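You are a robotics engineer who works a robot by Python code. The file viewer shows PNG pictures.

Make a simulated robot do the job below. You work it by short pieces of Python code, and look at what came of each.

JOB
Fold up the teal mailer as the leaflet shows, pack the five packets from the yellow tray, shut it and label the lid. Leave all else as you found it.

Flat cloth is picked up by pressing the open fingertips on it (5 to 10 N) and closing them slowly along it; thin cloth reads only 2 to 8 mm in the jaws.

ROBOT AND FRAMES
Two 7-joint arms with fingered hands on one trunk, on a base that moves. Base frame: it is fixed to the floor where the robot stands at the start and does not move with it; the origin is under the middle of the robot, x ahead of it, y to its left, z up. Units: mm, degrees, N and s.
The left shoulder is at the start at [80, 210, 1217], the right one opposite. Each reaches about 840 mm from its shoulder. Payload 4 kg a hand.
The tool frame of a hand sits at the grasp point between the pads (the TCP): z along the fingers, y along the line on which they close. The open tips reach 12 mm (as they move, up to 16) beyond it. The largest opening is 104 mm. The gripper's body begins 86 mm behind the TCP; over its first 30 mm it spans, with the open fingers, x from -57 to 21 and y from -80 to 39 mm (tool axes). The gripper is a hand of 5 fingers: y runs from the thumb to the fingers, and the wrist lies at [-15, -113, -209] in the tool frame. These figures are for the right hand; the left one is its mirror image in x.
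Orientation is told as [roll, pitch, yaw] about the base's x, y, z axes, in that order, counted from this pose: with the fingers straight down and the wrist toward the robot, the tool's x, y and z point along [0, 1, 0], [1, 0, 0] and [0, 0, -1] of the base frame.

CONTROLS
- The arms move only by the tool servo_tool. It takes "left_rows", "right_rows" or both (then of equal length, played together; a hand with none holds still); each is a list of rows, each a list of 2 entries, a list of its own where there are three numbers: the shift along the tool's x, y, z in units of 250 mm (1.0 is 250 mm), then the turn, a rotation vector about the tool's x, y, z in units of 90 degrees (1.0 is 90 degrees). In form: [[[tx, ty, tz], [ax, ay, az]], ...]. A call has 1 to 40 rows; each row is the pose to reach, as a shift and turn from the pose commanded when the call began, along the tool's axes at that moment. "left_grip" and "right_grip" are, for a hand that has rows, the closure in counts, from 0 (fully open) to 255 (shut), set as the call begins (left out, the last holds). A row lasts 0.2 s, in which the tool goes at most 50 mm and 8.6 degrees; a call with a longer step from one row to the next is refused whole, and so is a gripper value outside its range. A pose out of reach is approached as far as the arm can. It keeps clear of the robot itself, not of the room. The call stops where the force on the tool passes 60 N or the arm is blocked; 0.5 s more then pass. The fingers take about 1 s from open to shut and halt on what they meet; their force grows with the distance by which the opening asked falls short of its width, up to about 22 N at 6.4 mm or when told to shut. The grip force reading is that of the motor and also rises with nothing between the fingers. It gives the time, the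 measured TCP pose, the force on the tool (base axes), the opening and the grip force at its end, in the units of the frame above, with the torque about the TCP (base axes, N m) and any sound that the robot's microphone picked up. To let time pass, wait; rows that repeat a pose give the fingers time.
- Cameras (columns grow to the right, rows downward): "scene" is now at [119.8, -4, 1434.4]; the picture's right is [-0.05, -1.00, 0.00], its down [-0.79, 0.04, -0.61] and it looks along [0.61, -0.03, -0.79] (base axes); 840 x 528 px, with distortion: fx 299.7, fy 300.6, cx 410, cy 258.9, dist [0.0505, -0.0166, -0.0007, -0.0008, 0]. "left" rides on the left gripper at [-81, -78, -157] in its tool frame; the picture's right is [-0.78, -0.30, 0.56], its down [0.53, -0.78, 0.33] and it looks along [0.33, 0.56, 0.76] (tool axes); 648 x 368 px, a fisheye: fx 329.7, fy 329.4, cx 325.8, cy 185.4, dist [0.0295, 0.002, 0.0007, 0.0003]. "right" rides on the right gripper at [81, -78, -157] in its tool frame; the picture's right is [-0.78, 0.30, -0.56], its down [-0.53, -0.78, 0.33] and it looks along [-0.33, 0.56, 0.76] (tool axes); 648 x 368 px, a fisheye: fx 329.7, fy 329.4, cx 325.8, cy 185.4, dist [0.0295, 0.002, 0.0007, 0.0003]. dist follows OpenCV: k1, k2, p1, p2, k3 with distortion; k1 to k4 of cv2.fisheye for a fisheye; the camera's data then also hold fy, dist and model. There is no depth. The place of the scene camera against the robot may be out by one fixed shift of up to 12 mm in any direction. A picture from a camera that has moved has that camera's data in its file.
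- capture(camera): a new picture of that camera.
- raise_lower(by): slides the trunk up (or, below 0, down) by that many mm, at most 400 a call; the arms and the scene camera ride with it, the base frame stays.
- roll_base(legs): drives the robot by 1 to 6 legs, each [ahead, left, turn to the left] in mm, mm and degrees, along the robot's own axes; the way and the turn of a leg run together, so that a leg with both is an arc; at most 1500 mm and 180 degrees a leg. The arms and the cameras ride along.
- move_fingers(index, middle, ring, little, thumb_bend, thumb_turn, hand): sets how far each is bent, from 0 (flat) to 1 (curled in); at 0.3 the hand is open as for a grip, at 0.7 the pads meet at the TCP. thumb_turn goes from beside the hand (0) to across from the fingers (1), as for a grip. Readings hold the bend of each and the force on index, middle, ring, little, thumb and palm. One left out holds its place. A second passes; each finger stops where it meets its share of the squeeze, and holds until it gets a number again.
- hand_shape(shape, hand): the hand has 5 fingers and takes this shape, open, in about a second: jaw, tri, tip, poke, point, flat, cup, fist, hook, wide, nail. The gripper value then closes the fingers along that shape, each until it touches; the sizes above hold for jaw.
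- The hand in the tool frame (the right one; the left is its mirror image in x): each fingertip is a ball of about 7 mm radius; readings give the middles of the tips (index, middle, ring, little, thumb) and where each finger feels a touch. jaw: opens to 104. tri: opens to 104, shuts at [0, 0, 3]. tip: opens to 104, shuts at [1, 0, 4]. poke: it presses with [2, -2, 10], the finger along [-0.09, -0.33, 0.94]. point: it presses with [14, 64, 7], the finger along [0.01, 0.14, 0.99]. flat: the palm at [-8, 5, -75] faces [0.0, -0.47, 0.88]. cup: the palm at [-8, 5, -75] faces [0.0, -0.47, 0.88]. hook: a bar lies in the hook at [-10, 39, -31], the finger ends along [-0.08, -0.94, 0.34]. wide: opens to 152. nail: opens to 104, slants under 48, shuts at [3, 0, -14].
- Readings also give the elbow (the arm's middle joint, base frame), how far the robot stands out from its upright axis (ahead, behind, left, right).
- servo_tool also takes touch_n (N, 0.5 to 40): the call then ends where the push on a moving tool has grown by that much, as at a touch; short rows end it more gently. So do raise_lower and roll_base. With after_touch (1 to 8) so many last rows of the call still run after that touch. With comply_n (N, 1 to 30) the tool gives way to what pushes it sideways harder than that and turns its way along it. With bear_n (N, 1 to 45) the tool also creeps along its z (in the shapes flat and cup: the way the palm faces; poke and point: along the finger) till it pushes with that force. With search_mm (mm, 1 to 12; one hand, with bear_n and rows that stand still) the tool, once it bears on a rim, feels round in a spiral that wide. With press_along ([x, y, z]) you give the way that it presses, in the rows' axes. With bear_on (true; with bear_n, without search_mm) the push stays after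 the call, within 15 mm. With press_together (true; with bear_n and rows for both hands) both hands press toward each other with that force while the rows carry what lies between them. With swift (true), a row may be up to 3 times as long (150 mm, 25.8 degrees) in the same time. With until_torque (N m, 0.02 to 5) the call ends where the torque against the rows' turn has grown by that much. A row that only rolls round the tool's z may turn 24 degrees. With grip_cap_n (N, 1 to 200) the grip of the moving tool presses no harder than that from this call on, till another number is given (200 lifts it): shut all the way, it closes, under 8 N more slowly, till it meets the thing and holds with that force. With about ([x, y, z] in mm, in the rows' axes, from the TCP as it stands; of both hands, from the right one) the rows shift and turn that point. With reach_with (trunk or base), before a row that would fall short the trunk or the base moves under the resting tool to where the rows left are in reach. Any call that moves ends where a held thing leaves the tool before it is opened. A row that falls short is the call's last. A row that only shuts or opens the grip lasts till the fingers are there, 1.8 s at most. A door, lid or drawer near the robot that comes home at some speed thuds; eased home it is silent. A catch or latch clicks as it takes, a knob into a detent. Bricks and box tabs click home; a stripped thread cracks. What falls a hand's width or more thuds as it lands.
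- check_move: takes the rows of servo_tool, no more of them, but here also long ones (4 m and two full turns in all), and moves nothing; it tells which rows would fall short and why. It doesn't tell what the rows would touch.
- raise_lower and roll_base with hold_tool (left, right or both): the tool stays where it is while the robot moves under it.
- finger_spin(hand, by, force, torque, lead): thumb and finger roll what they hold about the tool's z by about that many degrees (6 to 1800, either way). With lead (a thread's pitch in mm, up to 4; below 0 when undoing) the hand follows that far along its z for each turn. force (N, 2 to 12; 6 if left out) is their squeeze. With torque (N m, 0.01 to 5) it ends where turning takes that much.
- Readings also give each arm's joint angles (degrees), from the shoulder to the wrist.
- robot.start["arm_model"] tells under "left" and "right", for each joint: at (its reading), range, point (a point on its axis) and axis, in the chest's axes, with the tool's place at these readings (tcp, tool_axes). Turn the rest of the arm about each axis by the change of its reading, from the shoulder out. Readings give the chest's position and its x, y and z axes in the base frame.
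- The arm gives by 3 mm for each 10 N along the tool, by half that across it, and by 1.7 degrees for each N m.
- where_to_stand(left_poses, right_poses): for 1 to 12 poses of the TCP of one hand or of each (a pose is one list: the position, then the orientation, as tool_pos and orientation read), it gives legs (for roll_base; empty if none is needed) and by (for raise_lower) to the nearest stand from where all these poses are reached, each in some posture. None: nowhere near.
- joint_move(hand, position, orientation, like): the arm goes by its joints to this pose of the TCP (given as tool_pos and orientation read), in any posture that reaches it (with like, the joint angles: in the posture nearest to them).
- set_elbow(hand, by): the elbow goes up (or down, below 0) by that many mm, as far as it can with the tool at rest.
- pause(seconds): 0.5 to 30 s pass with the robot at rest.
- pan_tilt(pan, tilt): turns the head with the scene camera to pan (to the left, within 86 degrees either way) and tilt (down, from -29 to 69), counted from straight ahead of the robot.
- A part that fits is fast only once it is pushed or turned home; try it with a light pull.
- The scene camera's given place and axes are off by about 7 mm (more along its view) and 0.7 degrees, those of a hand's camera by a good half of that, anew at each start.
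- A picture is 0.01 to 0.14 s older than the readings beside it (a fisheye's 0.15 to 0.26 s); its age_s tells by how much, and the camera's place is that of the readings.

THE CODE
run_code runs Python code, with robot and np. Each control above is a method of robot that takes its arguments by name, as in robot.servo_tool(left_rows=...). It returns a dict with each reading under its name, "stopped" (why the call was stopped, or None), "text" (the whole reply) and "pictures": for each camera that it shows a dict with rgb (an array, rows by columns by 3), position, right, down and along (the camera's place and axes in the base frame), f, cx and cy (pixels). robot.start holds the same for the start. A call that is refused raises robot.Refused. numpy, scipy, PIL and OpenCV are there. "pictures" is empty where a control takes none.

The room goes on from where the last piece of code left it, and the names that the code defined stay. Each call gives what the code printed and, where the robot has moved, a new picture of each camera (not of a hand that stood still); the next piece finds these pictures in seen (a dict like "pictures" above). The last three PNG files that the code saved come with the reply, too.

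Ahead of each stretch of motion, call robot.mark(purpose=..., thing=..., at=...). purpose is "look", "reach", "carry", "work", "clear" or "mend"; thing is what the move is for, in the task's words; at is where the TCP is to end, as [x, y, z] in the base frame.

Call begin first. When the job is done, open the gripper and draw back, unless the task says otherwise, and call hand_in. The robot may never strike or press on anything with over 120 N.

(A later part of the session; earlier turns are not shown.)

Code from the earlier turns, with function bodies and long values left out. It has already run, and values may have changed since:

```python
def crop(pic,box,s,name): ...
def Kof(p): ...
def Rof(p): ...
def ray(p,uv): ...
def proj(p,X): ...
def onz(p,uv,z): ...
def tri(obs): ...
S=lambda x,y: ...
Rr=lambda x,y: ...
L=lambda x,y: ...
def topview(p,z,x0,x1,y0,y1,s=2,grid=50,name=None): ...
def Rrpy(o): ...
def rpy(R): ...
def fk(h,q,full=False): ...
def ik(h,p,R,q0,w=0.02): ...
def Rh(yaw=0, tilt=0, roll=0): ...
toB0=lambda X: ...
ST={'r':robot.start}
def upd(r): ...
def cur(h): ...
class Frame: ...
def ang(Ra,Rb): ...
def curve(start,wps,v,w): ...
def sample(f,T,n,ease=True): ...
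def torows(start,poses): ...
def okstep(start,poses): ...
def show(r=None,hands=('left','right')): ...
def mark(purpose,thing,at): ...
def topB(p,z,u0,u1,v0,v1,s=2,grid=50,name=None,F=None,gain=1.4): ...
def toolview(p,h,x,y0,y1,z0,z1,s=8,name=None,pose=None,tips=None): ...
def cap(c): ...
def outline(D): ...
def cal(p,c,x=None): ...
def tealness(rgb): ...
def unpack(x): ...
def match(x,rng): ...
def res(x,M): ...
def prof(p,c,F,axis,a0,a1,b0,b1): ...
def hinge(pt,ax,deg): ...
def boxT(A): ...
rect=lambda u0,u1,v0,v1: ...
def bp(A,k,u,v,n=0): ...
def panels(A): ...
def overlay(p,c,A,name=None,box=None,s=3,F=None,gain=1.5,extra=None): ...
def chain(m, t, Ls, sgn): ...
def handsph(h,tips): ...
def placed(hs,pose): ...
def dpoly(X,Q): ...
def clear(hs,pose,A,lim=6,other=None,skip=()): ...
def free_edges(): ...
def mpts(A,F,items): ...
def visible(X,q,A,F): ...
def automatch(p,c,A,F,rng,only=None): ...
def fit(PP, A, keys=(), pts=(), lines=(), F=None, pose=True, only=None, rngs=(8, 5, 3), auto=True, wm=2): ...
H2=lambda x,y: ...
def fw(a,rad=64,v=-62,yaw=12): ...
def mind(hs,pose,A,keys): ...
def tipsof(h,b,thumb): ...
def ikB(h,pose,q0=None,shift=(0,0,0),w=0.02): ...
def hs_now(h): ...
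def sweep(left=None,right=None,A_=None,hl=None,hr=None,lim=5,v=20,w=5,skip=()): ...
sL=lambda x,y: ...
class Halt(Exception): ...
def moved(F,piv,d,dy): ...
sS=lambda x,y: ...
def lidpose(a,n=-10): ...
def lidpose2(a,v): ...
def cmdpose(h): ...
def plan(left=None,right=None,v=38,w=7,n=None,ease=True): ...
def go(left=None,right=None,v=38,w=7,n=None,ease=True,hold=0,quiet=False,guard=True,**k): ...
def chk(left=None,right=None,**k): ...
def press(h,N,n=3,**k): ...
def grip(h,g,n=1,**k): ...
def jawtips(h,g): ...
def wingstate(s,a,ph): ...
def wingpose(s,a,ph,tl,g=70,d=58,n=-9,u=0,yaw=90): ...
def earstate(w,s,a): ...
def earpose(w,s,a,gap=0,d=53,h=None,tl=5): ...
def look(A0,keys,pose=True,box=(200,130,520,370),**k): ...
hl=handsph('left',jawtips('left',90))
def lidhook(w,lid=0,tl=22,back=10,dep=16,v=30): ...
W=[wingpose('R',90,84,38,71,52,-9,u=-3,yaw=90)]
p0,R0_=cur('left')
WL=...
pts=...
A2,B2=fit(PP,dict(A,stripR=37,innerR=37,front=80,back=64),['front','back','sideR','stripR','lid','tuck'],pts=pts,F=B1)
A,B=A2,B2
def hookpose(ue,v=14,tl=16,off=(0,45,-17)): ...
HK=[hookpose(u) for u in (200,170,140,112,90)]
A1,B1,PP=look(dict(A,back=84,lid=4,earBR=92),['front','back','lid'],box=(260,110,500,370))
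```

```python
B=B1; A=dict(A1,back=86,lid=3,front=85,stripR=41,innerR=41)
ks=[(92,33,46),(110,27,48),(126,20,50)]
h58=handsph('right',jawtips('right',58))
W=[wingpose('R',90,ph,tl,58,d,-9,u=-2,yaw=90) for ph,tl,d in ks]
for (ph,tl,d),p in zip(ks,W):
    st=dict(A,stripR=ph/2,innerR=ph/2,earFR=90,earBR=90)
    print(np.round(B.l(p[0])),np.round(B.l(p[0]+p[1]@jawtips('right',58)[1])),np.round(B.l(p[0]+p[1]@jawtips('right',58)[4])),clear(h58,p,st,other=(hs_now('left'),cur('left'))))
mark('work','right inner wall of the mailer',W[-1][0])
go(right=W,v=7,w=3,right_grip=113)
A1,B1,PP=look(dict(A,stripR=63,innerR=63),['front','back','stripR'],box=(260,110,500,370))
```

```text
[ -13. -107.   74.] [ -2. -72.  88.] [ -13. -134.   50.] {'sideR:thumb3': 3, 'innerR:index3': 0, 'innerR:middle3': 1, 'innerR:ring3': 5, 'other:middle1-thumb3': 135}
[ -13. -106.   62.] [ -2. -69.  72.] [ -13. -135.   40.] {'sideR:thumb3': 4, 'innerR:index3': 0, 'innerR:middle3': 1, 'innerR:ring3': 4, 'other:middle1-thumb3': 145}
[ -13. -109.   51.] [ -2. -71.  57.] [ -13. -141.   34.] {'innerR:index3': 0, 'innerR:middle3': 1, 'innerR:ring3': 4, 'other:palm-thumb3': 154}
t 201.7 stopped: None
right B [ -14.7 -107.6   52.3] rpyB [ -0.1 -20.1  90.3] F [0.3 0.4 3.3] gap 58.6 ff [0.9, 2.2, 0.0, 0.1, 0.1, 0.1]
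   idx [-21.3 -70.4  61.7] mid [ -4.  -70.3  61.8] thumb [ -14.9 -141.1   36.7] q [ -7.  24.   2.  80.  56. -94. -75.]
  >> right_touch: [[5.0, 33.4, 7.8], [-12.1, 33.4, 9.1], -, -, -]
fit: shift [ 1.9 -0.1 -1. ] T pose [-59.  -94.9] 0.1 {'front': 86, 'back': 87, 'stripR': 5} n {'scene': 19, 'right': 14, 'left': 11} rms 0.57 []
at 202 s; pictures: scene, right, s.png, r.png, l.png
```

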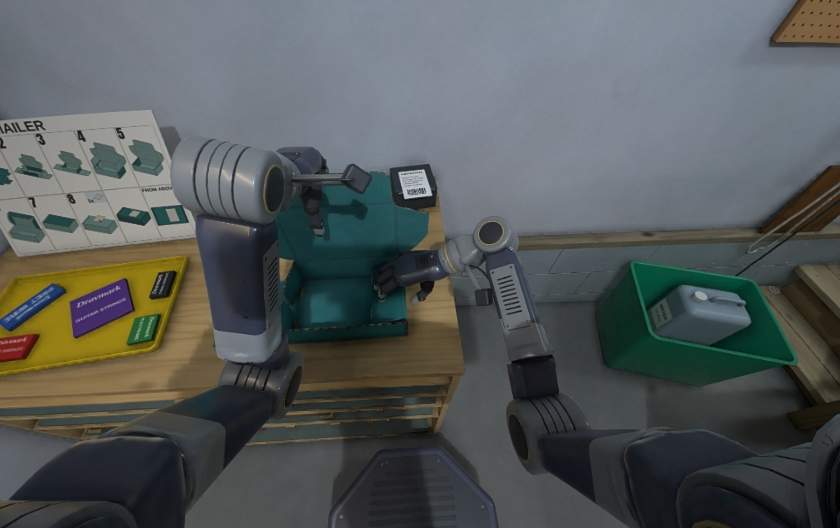

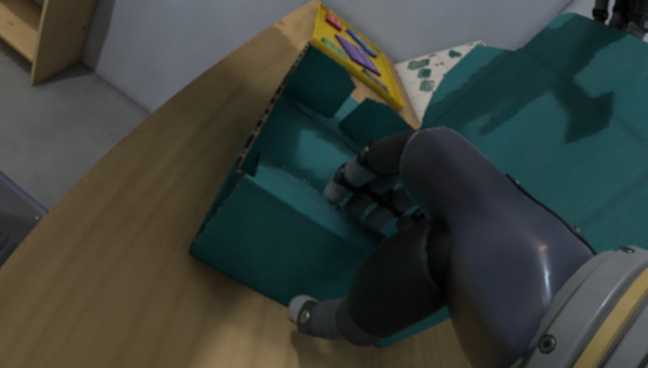

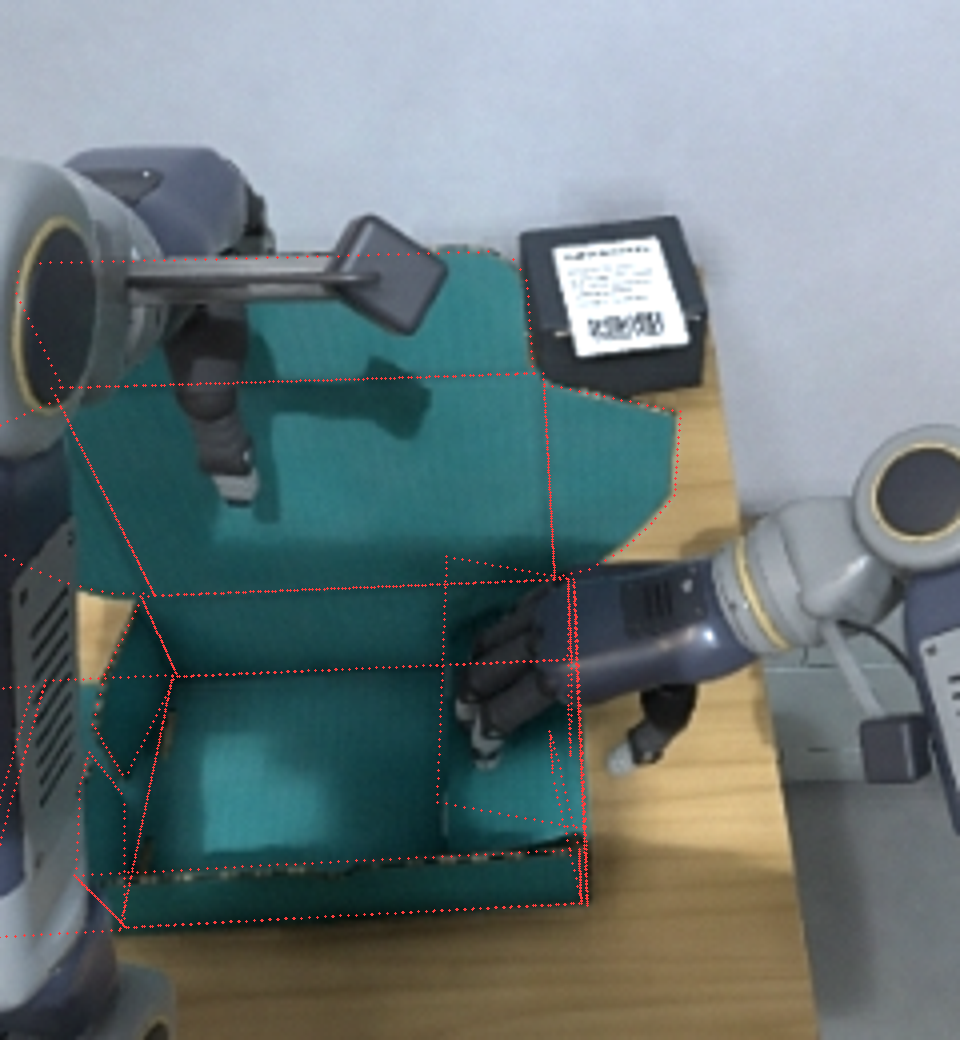

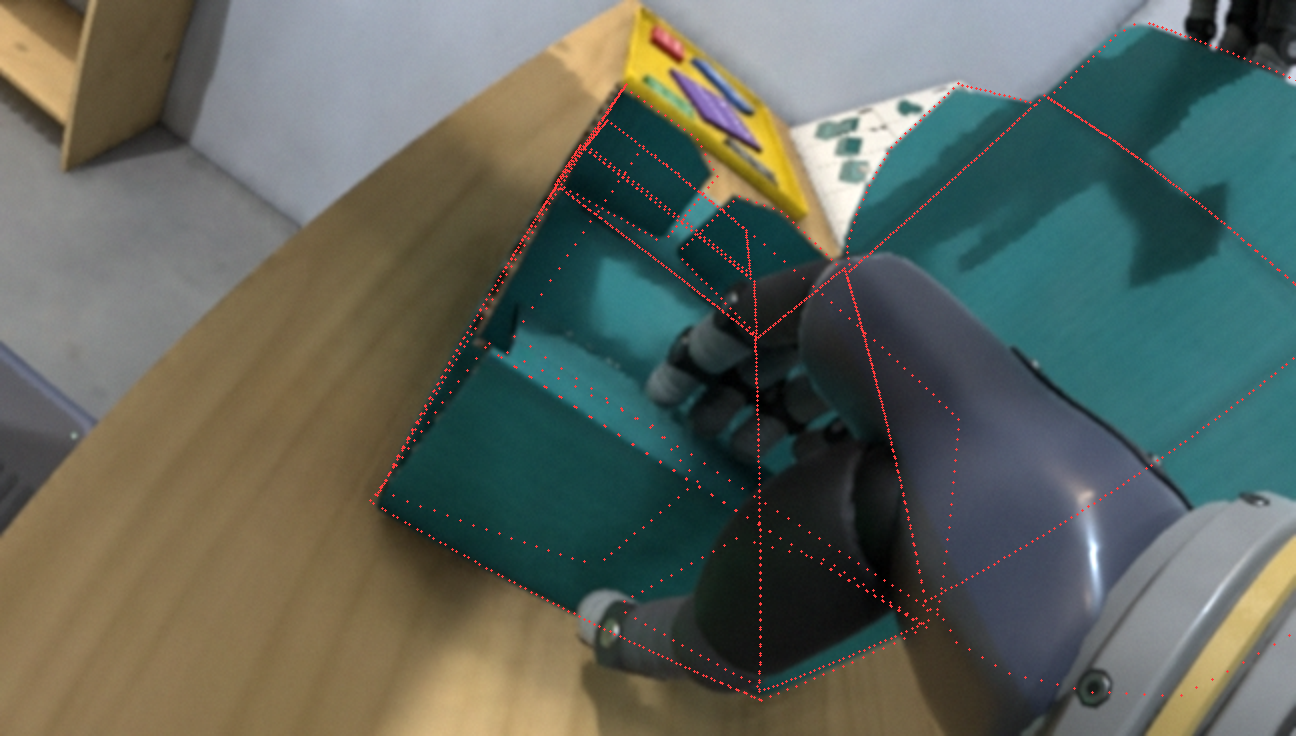

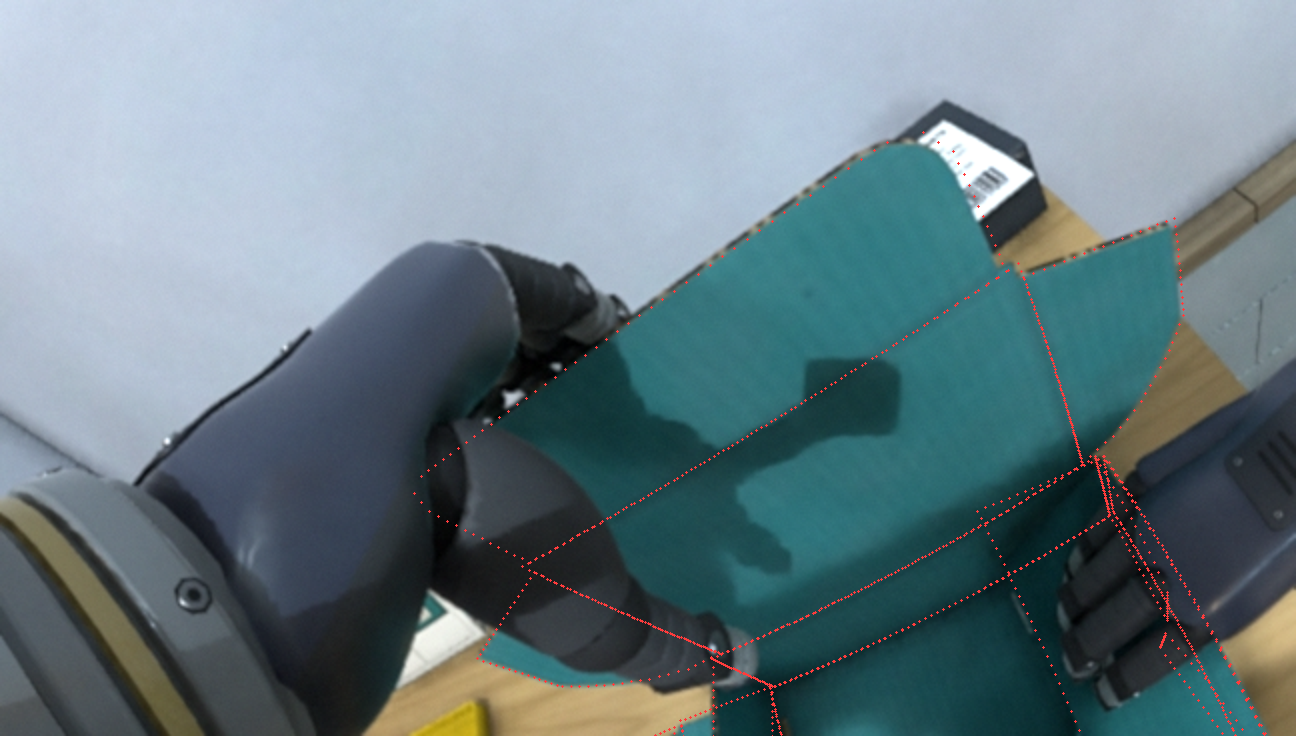

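```python
B=Frame(B1.o,B1.yaw+0.4); A=dict(A,stripR=60,innerR=60)
p=wingpose('R',90,148,10,42,48,-9,u=-2,yaw=90)
print(np.round(B.l(p[0])),np.round(B.l(p[0]+p[1]@jawtips('right',42)[1])),np.round(B.l(p[0]+p[1]@jawtips('right',42)[4])))
pf=B.pose([-12,-119.7,31],90,0)
mark('work','right inner wall of the mailer',pf[0])
r=go(right=[p],v=8,w=4,right_grip=152)
r=go(right=[pf],v=6,w=4,right_grip=255,grip_cap_n=7,hold=2)
print(r['text'][-700:])
A1,B1,PP=look(dict(A,stripR=88,innerR=88,earFR=90,earBR=90),['front','back'],box=(260,110,500,370))
```

```text
[ -13. -114.   43.] [ -2. -84.  42.] [ -13. -140.   34.]
t 202.9 stopped: None
right B [ -13.3 -113.2   41.4] rpyB [ -0.  -10.2  90.1] F [1.2 1.3 1.5] gap 47.2 ff [1.6, 0.7, 0.0, 0.1, 0.0, 0.1]
   idx [-19.7 -80.2  43.3] mid [ -2.3 -80.1  43.9] thumb [ -13.1 -137.1   35.5] q [ -8.  26.  -2.  82.  47. -95. -70.]
  >> right_touch: [[6.0, 28.7, 7.0], [-10.8, 28.0, 6.4], -, -, -]
t 204.7 stopped: None
right B [ -10.7 -121.4   31.4] rpyB [ 0.1  0.5 89.9] F [ 0.8 -0.2  2. ] gap 32.8 ff [1.4, 0.9, 0.2, 0.1, 3.3, 0.0]
   idx [-17.3 -95.8  28.4] mid [  0.4 -93.8  26.9] thumb [ -10.6 -136.3   29.6] q [-10.  29.  -6.  81.  38. -96. -66.]
  >> right_touch: [[6.5, 21.3, 7.0], [-10.4, 21.5, 6.5], -, -, [-0.1, -8.6, 2.2]]
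ht_finger forces: [1.4, 0.9, 0.2, 0.1, 3.3, 0.0]
right_fingertips: [[6.6, 25.6, 2.8], [-11.1, 27.6, 4.2], [-26.6, 26.6, -0.1], [-43.6, 26.3, -12.6], [-0.1, -14.9, 1.9]]
right_touch: [[6.5, 21.3, 7.0], [-10.4, 21.5, 6.5], -, -, [-0.1, -8.6, 2.2]]
right_joint angles: [-9.7, 28.6, -6.0, 81.0, 38.2, -96.5, -66.0]
right_elbow: [442.2, -409.9, 924.0]
right joints allow a turn about the tool's z of: [170.0, -130.0]
trunk travel left (down, up): [-572.0, 268.0]
robot x, y, heading: [209.3, -253.0, 8.4]
stands out: [583.0, 270.0, 277.0, 284.0]
chest position: [213.9, -250.6, 1197.3]
chest axes: [[0.9884, 0.1516, -0.0025], [-0.1516, 0.9884, -0.0001], [0.0025, 0.0005, 1.0]]
head pan, tilt: [-2.9, 52.5]
fit: shift [-1.3 -8.2  0.5] T pose [ -60.2 -103. ] 1.0 {'front': 85, 'back': 87} n {'scene': 17, 'right': 9, 'left': 14} rms 0.56 []
at 205 s; pictures: scene, right, s.png, r.png, l.png
```

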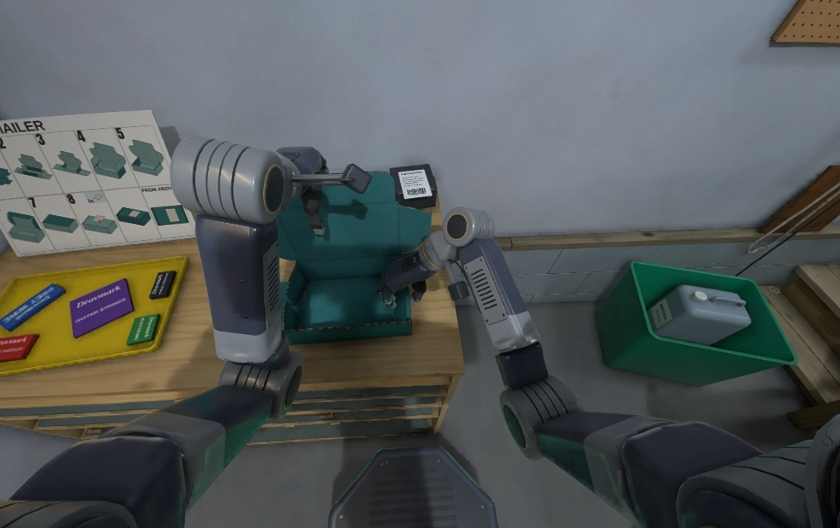

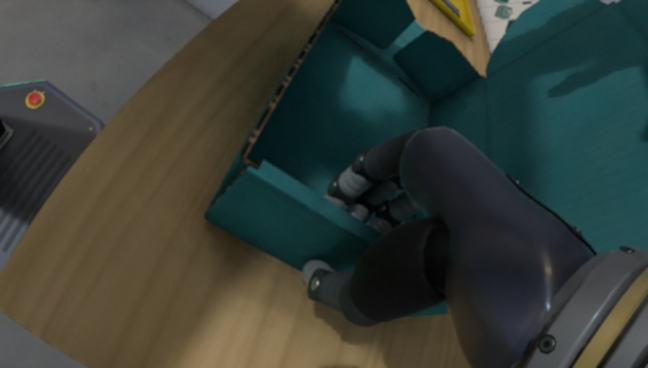

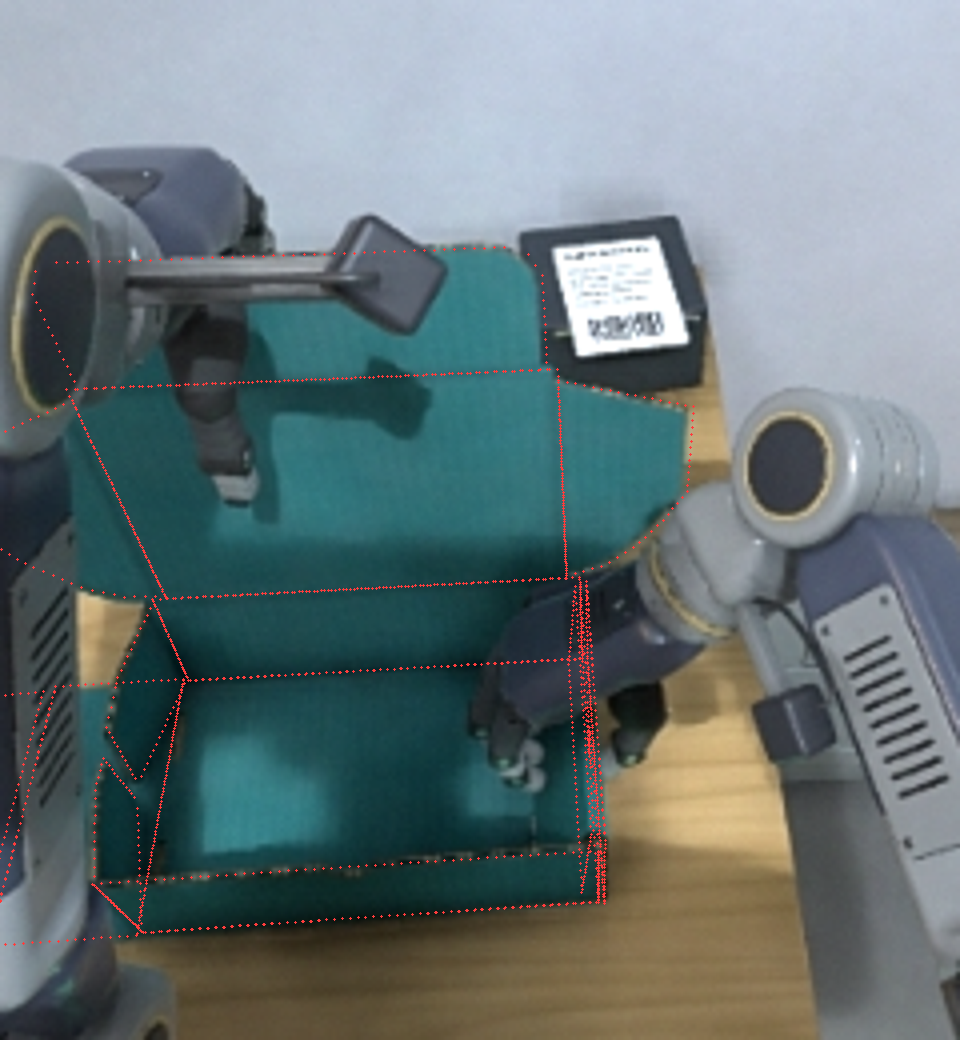

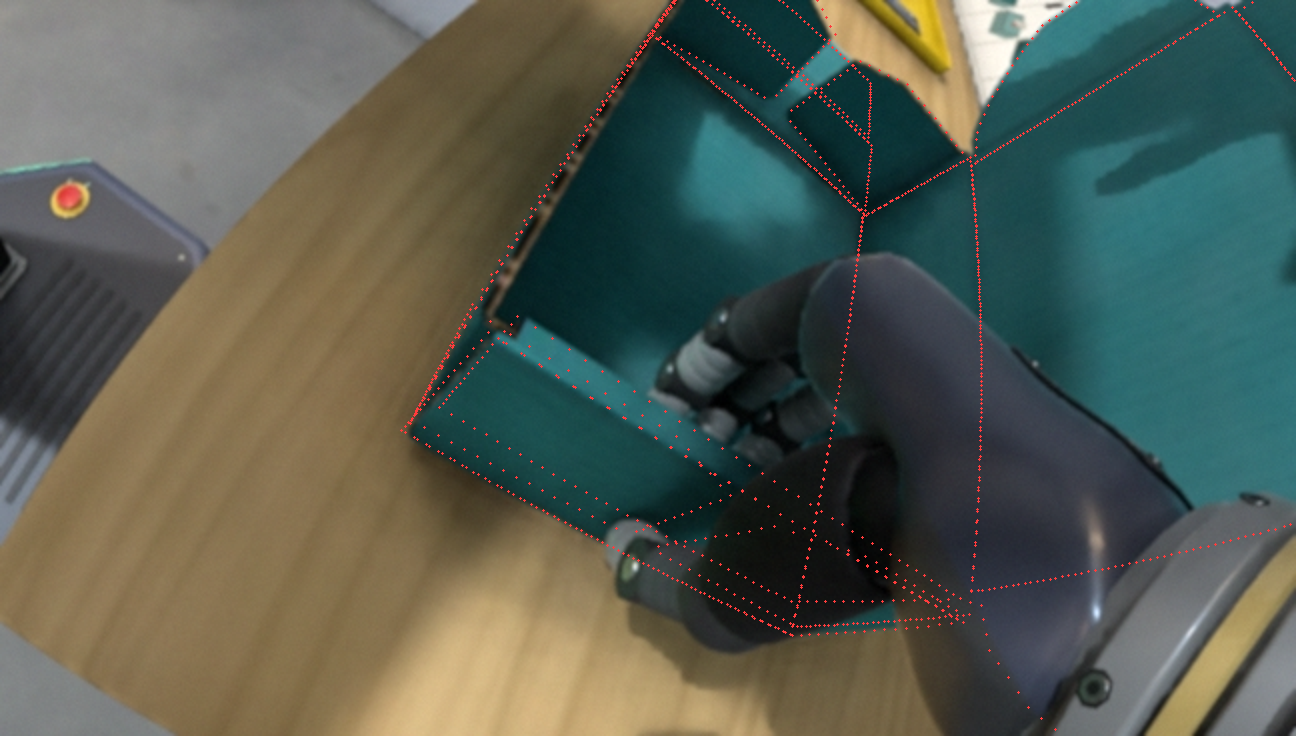

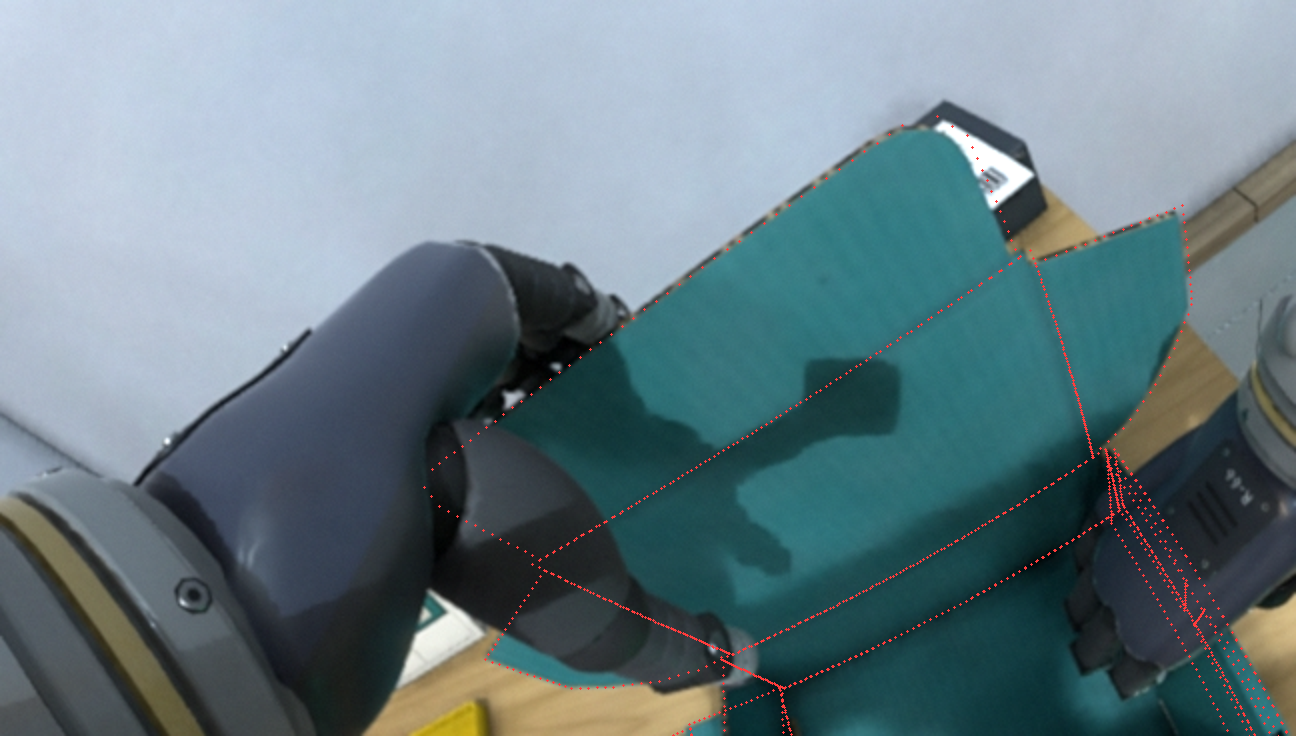

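```python
B=B1; A=dict(A,front=85,back=87)
r=grip('right',255,n=4,grip_cap_n=200); show(r,['right']); print(r['text'][:400])
A1,B1,PP=look(dict(A,stripR=90,innerR=90,earFR=90,earBR=90),['front','back'],box=(260,110,500,370))
```

```text
t 207.0 stopped: None
right B [ -11.3 -112.8   31.1] rpyB [ 0.1  0.4 89.4] F [ 0.3  0.1 -1.1] gap 25.2 ff [8.5, 4.1, 1.7, 0.0, 15.0, 0.0]
   idx [-16.9 -90.9  28.6] mid [  0.  -90.4  28. ] thumb [ -11.1 -122.4   30.5] q [-10.  28.  -6.  81.  38. -97. -66.]
  >> right_touch: [[5.6, 17.8, 3.8], [-10.7, 18.4, 3.8], [-27.7, 16.8, 1.0], -, [1.3, -4.4, 0.8]]
time_s: 207.0
left_tool_pos: [700.4, -40.6, 1069.8]
left_orientation: [0.2, -15.6, 9.4]
left_force: [0.2, 0.6, -0.2]
left_mean force: [0.1, 0.16, -0.09]
left_torque: [-0.05, 0.01, -0.01]
left_finger_gap: 88.3
left_grasp_force: 0.1
left_shape: jaw
left_bend: [0.35, 0.35, 0.35, 0.36, 0.37, 0.98]
left_finger forces: [0.2, 0.1, 0.0, 0.1, 0.0, 0.0]
left_fingertips: [[-5.1, 52.2, 3.9], [11.0, 52.6, 4.0]
fit: shift [ 0.7  5.5 -0.9] T pose [-59.6 -97.5] 0.1 {'front': 85, 'back': 87} n {'scene': 13, 'right': 7, 'left': 12} rms 0.60 []
at 208 s; pictures: scene, right, s.png, r.png, l.png
```

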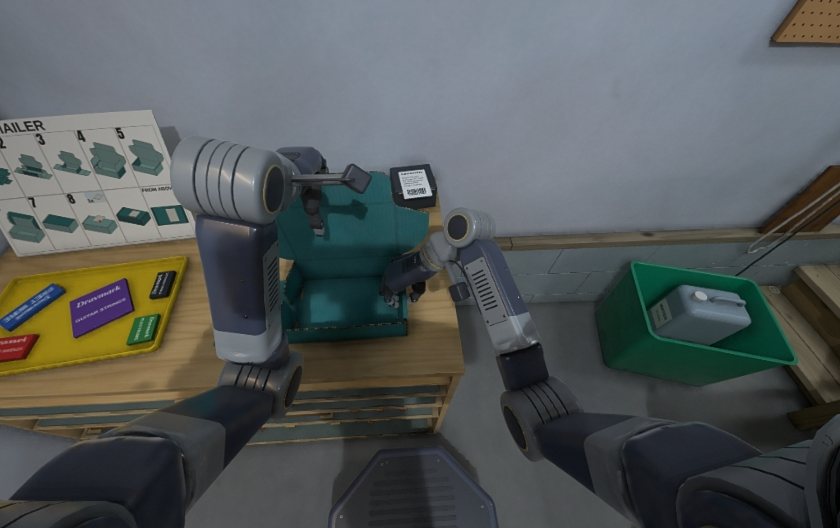

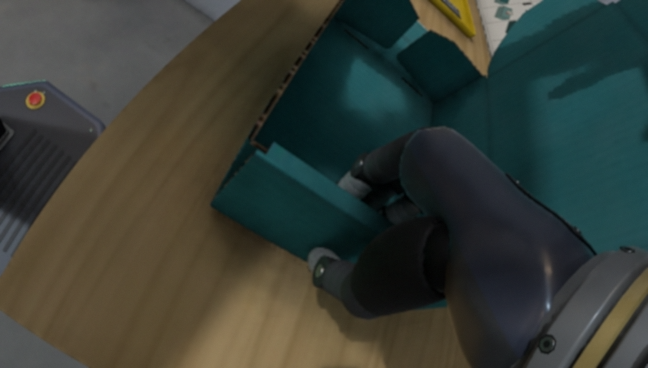

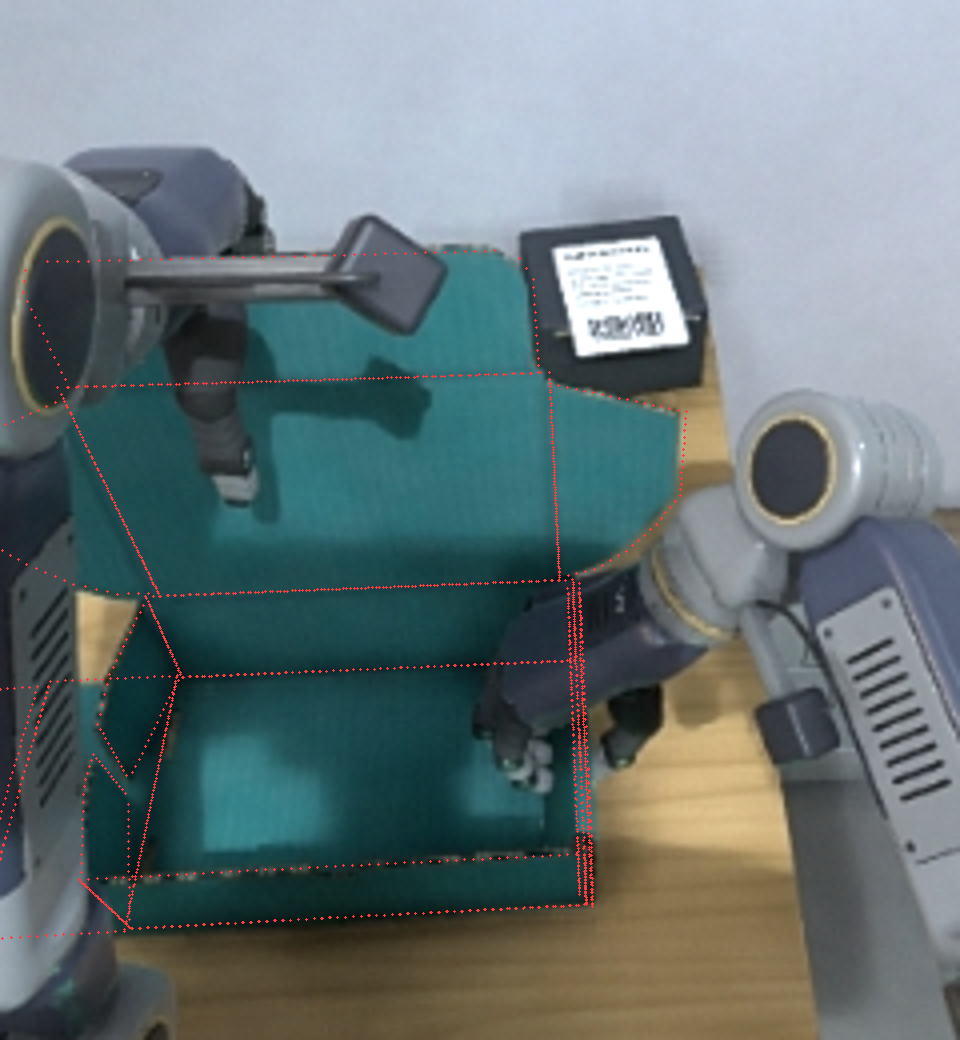

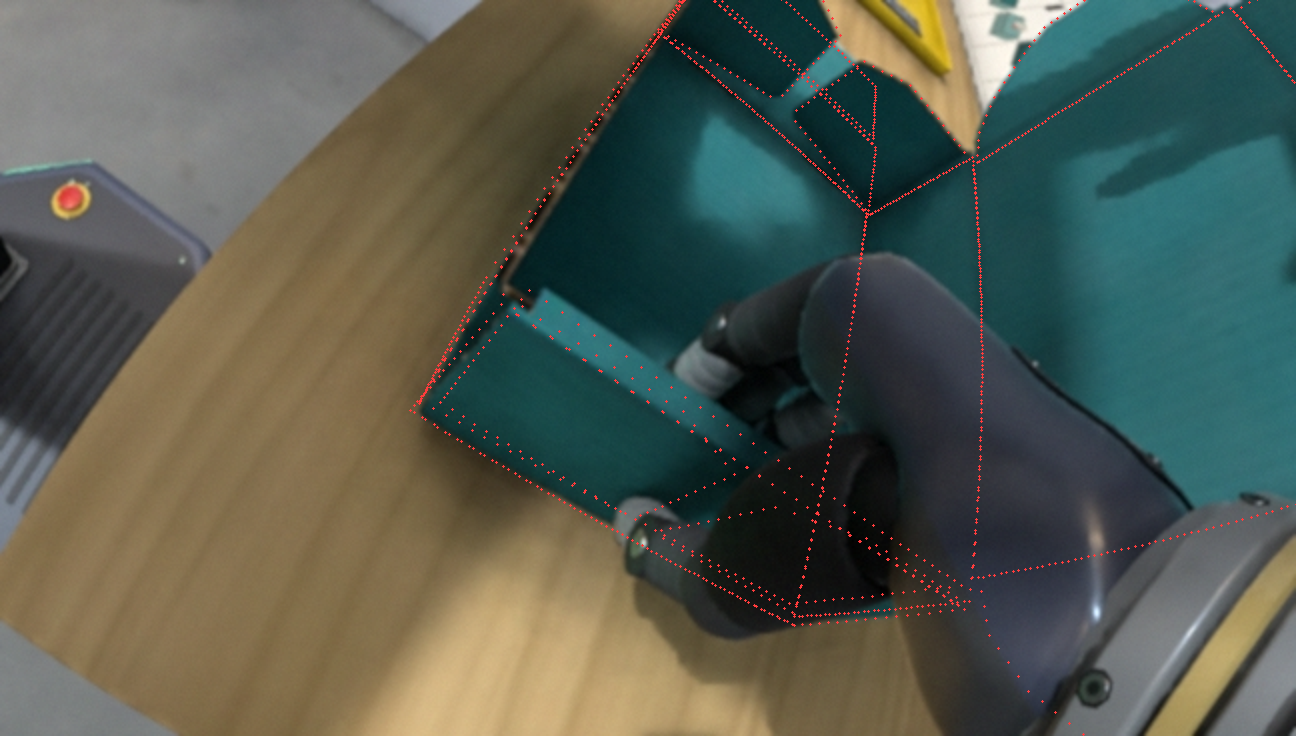

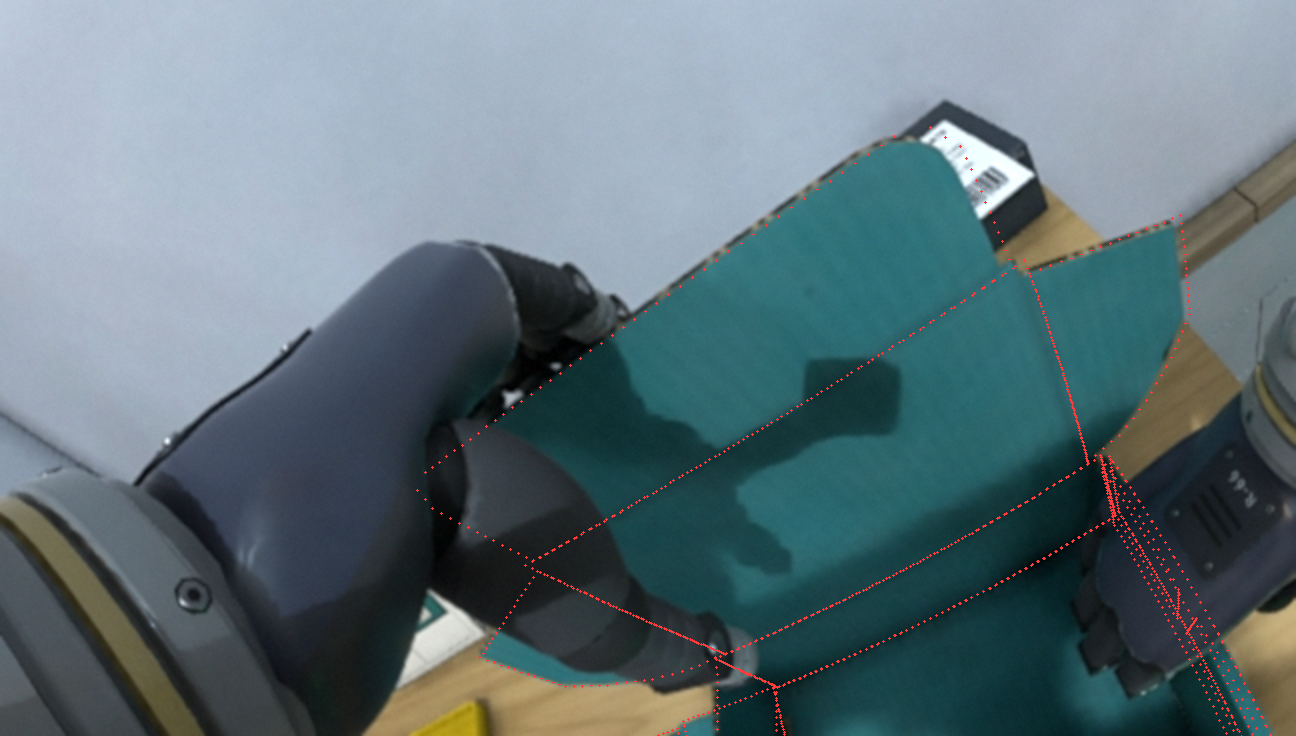

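```python
def zoom(p,box,s,name,g=2.2):
    im=np.clip((p['rgb']/255.)**0.75*255*g/1.4,0,255).astype(np.uint8); crop(im,box,s,name)
zoom(PP['scene'],(365,270,435,345),14,'s.png')
zoom(PP['right'],(195,110,405,290),6,'r.png')
zoom(PP['left'],(500,220,648,368),7,'l.png')
print({k:v for k,v in ST['r'].items() if k.startswith('right')})
```

```text
{'right_tool_pos': [660.8, -184.4, 831.1], 'right_orientation': [0.1, 0.4, 98.9], 'right_force': [0.3, 0.2, -1.1], 'right_mean force': [0.07, -0.41, 0.11], 'right_torque': [0.03, 0.01, 0.03], 'right_finger_gap': 25.2, 'right_grasp_force': 22.3, 'right_shape': 'jaw', 'right_bend': [0.59, 0.58, 0.59, 0.6, 0.65, 1.0], 'right_finger forces': [8.5, 4.1, 1.7, 0.0, 15.0, 0.0], 'right_fingertips': [[5.8, 21.8, 2.4], [-11.1, 22.5, 2.9], [-28.0, 23.4, -0.9], [-44.0, 22.5, -12.4], [-0.3, -9.6, 0.7]], 'right_touch': [[5.6, 17.8, 3.8], [-10.7, 18.4, 3.8], [-27.7, 16.8, 1.0], None, [1.3, -4.4, 0.8]], 'right_joint angles': [-9.6, 28.3, -6.0, 81.3, 38.3, -96.6, -66.1], 'right_elbow': [439.8, -411.6, 921.5], "right joints allow a turn about the tool's z of": [170.0, -130.0]}
at 208 s; pictures: s.png, r.png, l.png
```

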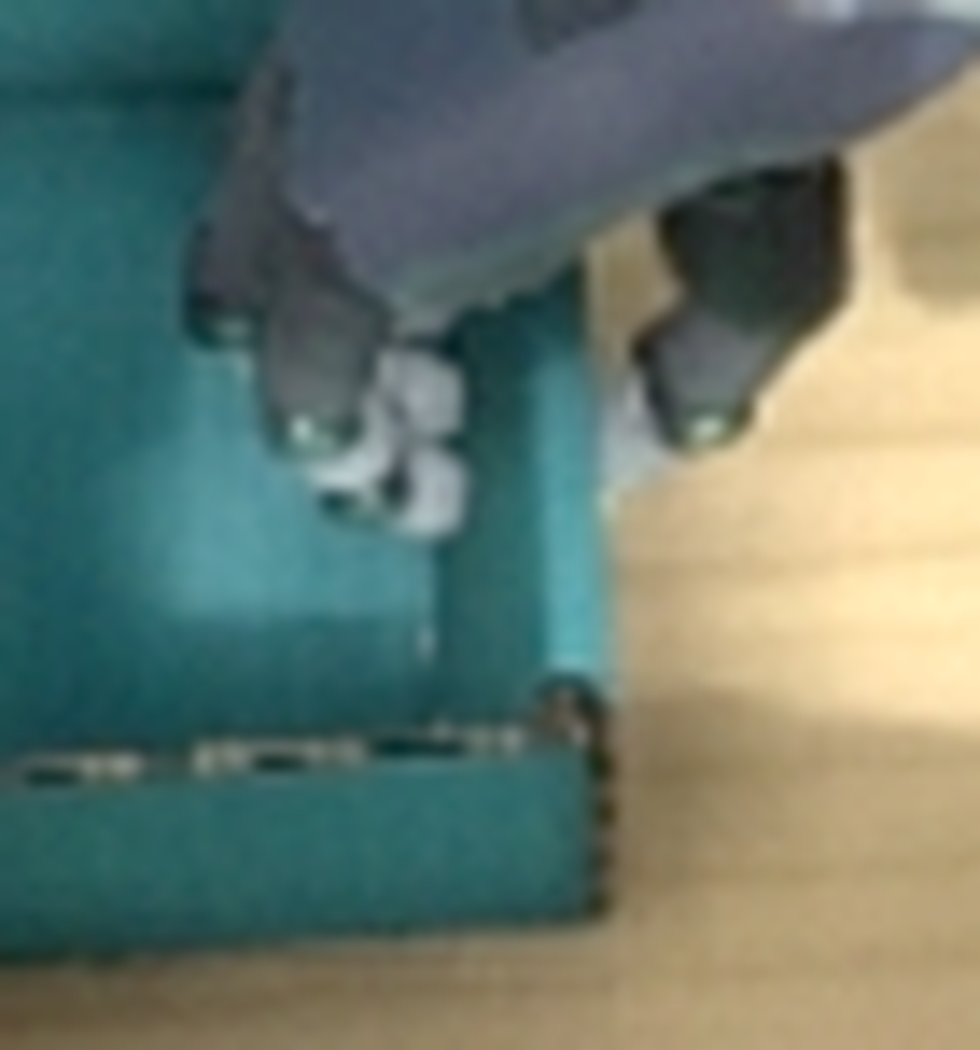

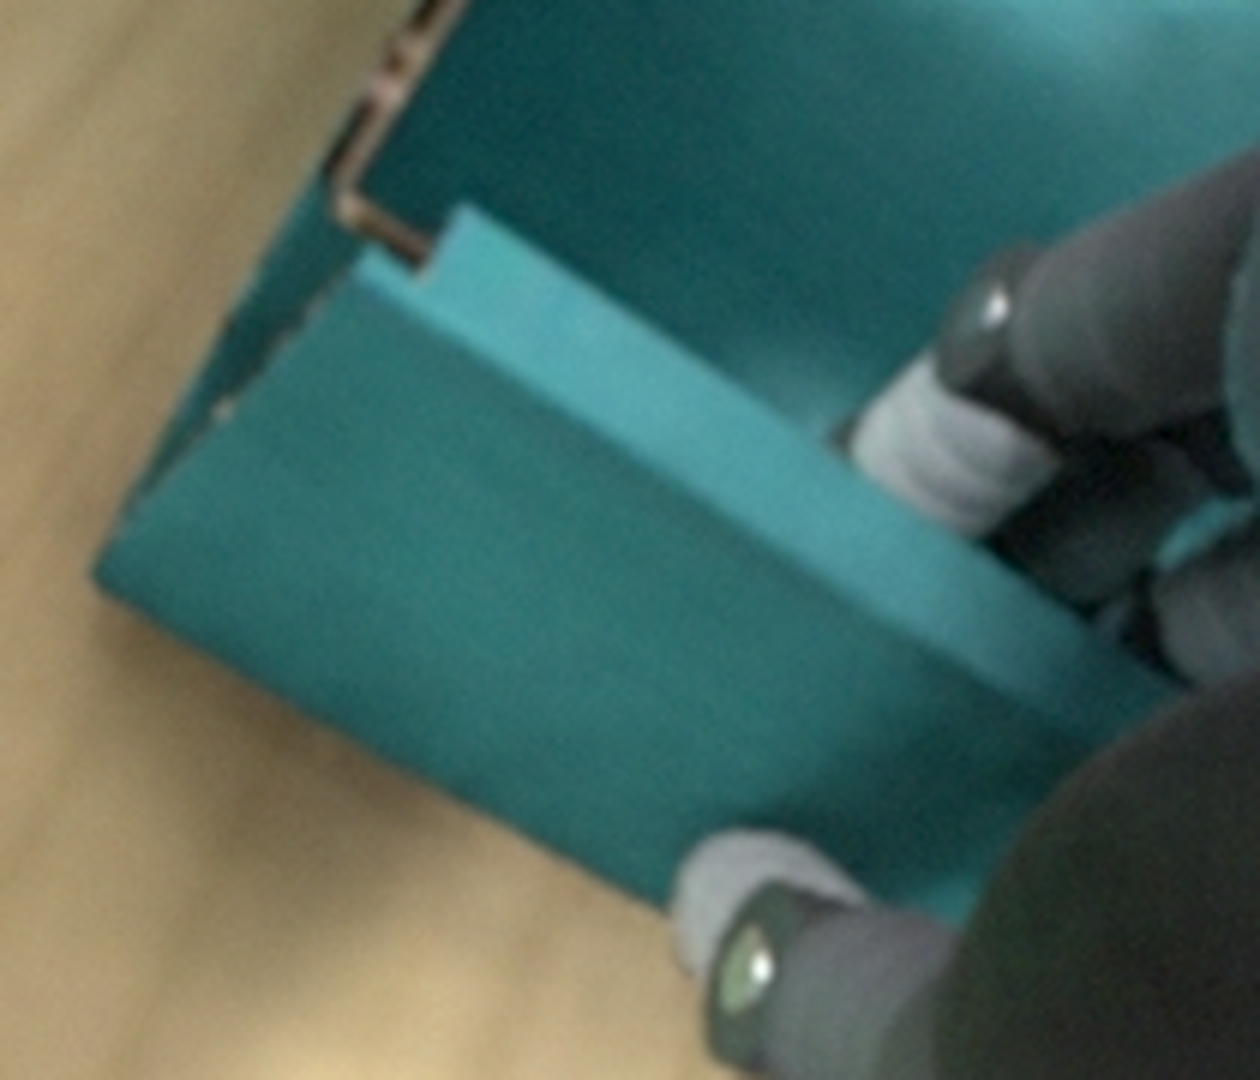

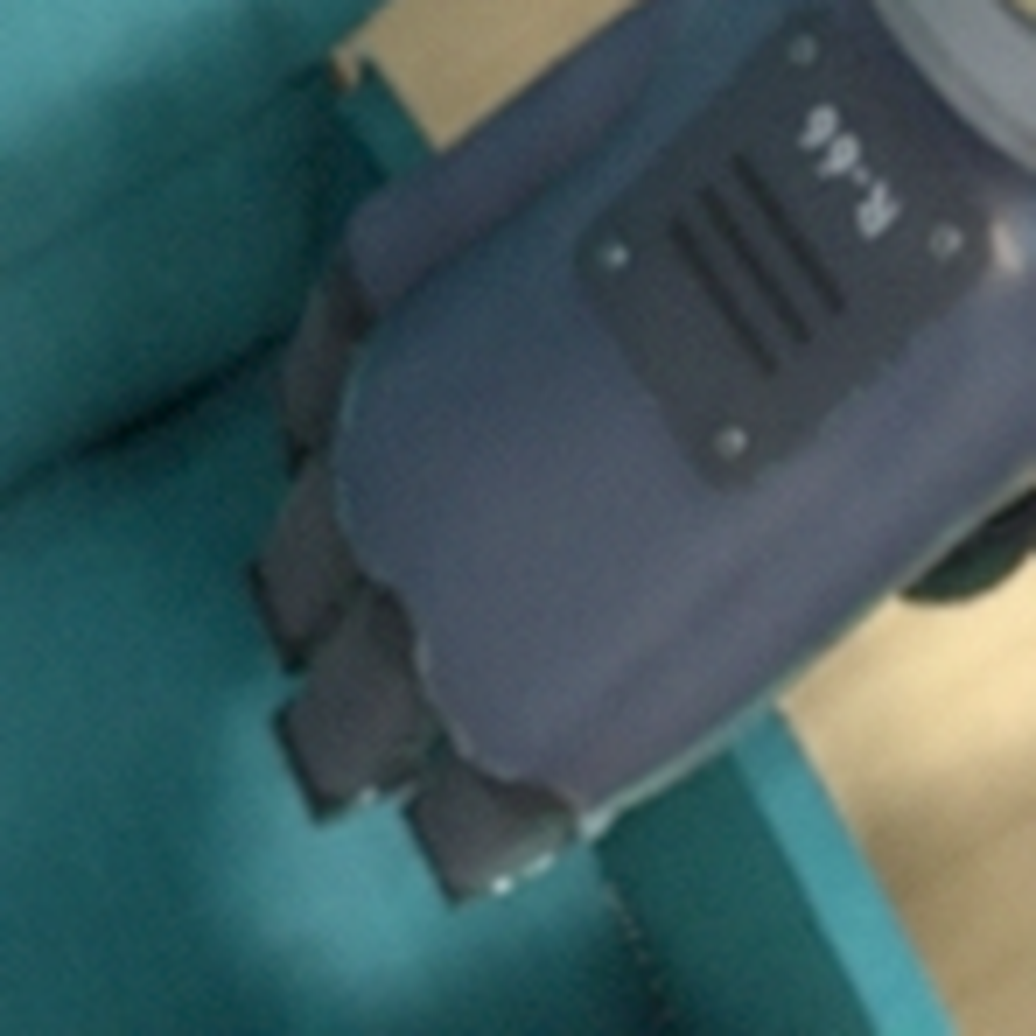

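```python
B=Frame(B1.o,B1.yaw+0.3); A=dict(A,stripR=90,innerR=74,earFR=90,earBR=90)
p1=B.pose([-12,-113,22.5],90,-12); p2=B.pose([-12,-116,21.5],90,-5)
print(clear(handsph('right',jawtips('right',32)),p1,A))
chk(right=[p1,p2])
mark('work','right inner wall of the mailer',p2[0])
go(right=[p1],v=5,w=4,right_grip=177)
r=go(right=[p1,p1,p2],n=6,right_grip=255,hold=3)
print(r['right_fingertips'],r['right_grasp_force'])
```

```text
{'base:index3': 3, 'base:middle3': 3, 'base:middle2': 5, 'earFR:thumb2': 6, 'sideR:thumb2': 1, 'sideR:thumb1': -2, 'sideR:thumb3': 5, 'stripR:thumb2': 1, 'stripR:thumb1': -2, 'innerR:index3': -2, 'innerR:middle3': 0, 'innerR:thumb1': 4, 'innerR:ring3': 2, 'table:index3': 6, 'table:middle3': 6}
4 rows: every row is in reach
t 209.7 stopped: None
right B [ -11.  -112.4   22.6] rpyB [-0.1 11.9 89.9] F [ 0.3 -0.6  0.2] gap 30.0 ff [0.0, 0.0, 0.1, 0.0, 0.0, 0.0]
   idx [-18.  -91.5  15.1] mid [  0.4 -92.3  16.3] thumb [ -10.5 -122.9   24.5] q [-13.  31. -11.  79.  29. -98. -60.]
t 211.6 stopped: None
right B [ -15.1 -117.3   20.7] rpyB [ 0.3  5.2 90.1] F [-1.1 -0.5 -0.2] gap 12.1 ff [10.6, 1.7, 4.4, 0.0, 16.7, 0.1]
   idx [ -20.2 -105.3   16.8] mid [  -4.  -104.    18.2] thumb [ -15.3 -124.2   20.2] q [-11.  29.  -8.  80.  34. -96. -64.]
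  >> right_touch: [[4.7, 7.9, 3.9], [-10.6, 8.0, 1.8], [-26.8, 6.6, 1.0], -, [-0.4, -1.7, 1.6]]
[[5.1, 12.4, 2.8], [-11.1, 13.5, 1.2], [-27.0, 13.0, -0.4], [-43.2, 12.5, -12.0], [0.2, -6.8, 1.1]] 21.9
at 212 s; pictures: scene, right
```

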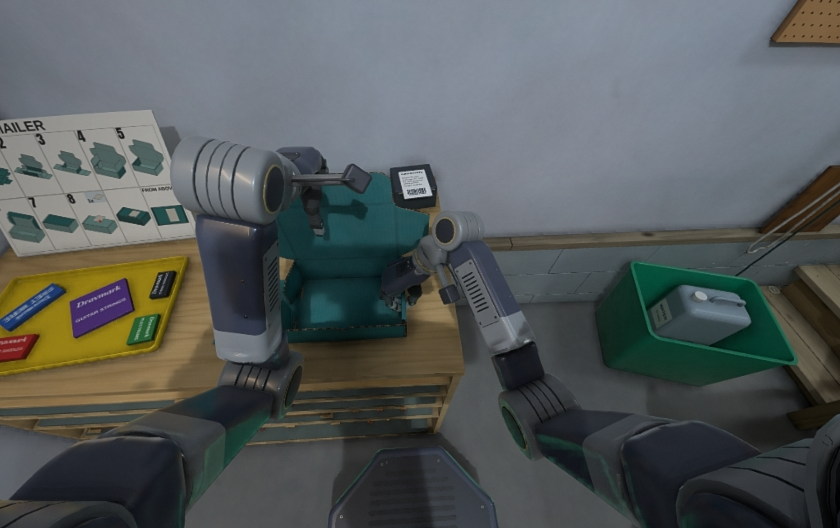

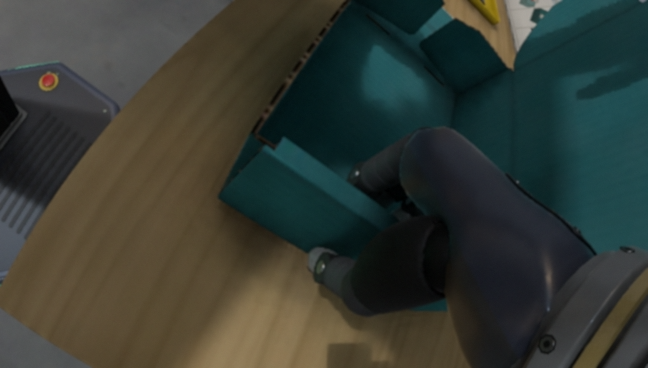

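```python
print(r['text'][:150]); print([l for l in r['text'].split('\n') if ':' not in l or not l.startswith(('left','right'))])
PP={'scene':seen['scene'],'right':seen['right'],'left':cap('left')}
A1,B1=fit(PP,dict(A,stripR=90,innerR=90),['front','back'],only=None)
overlay(PP['right'],'right',A1,'r.png',box=(195,110,405,290),s=6,F=B1,gain=2)
zoom(PP['scene'],(355,260,435,345),12,'s.png')
zoom(PP['left'],(480,200,648,368),6,'l.png')
```

```text
time_s: 211.6
left_tool_pos: [700.4, -40.6, 1069.7]
left_orientation: [0.2, -15.6, 9.3]
left_force: [0.1, 0.5, 0.3]
left_mean force: [0.2, -0.12, -0.1
['time_s: 211.6', 'trunk travel left (down, up): [-572.0, 268.0]', 'robot x, y, heading: [209.3, -253.0, 8.4]', 'stands out: [583.0, 270.0, 277.0, 285.0]', 'chest position: [213.9, -250.5, 1197.3]', 'chest axes: [[0.9884, 0.1517, -0.0026], [-0.1517, 0.9884, -0.0002], [0.0025, 0.0006, 1.0]]', 'head pan, tilt: [-2.9, 52.5]']
fit: shift [ 2.8  3.  -1.3] T pose [-56.9 -94.4] -0.9 {'front': 85, 'back': 88} n {'scene': 10, 'right': 9, 'left': 9} rms 0.59 []
at 212 s; pictures: r.png, s.png, l.png
```

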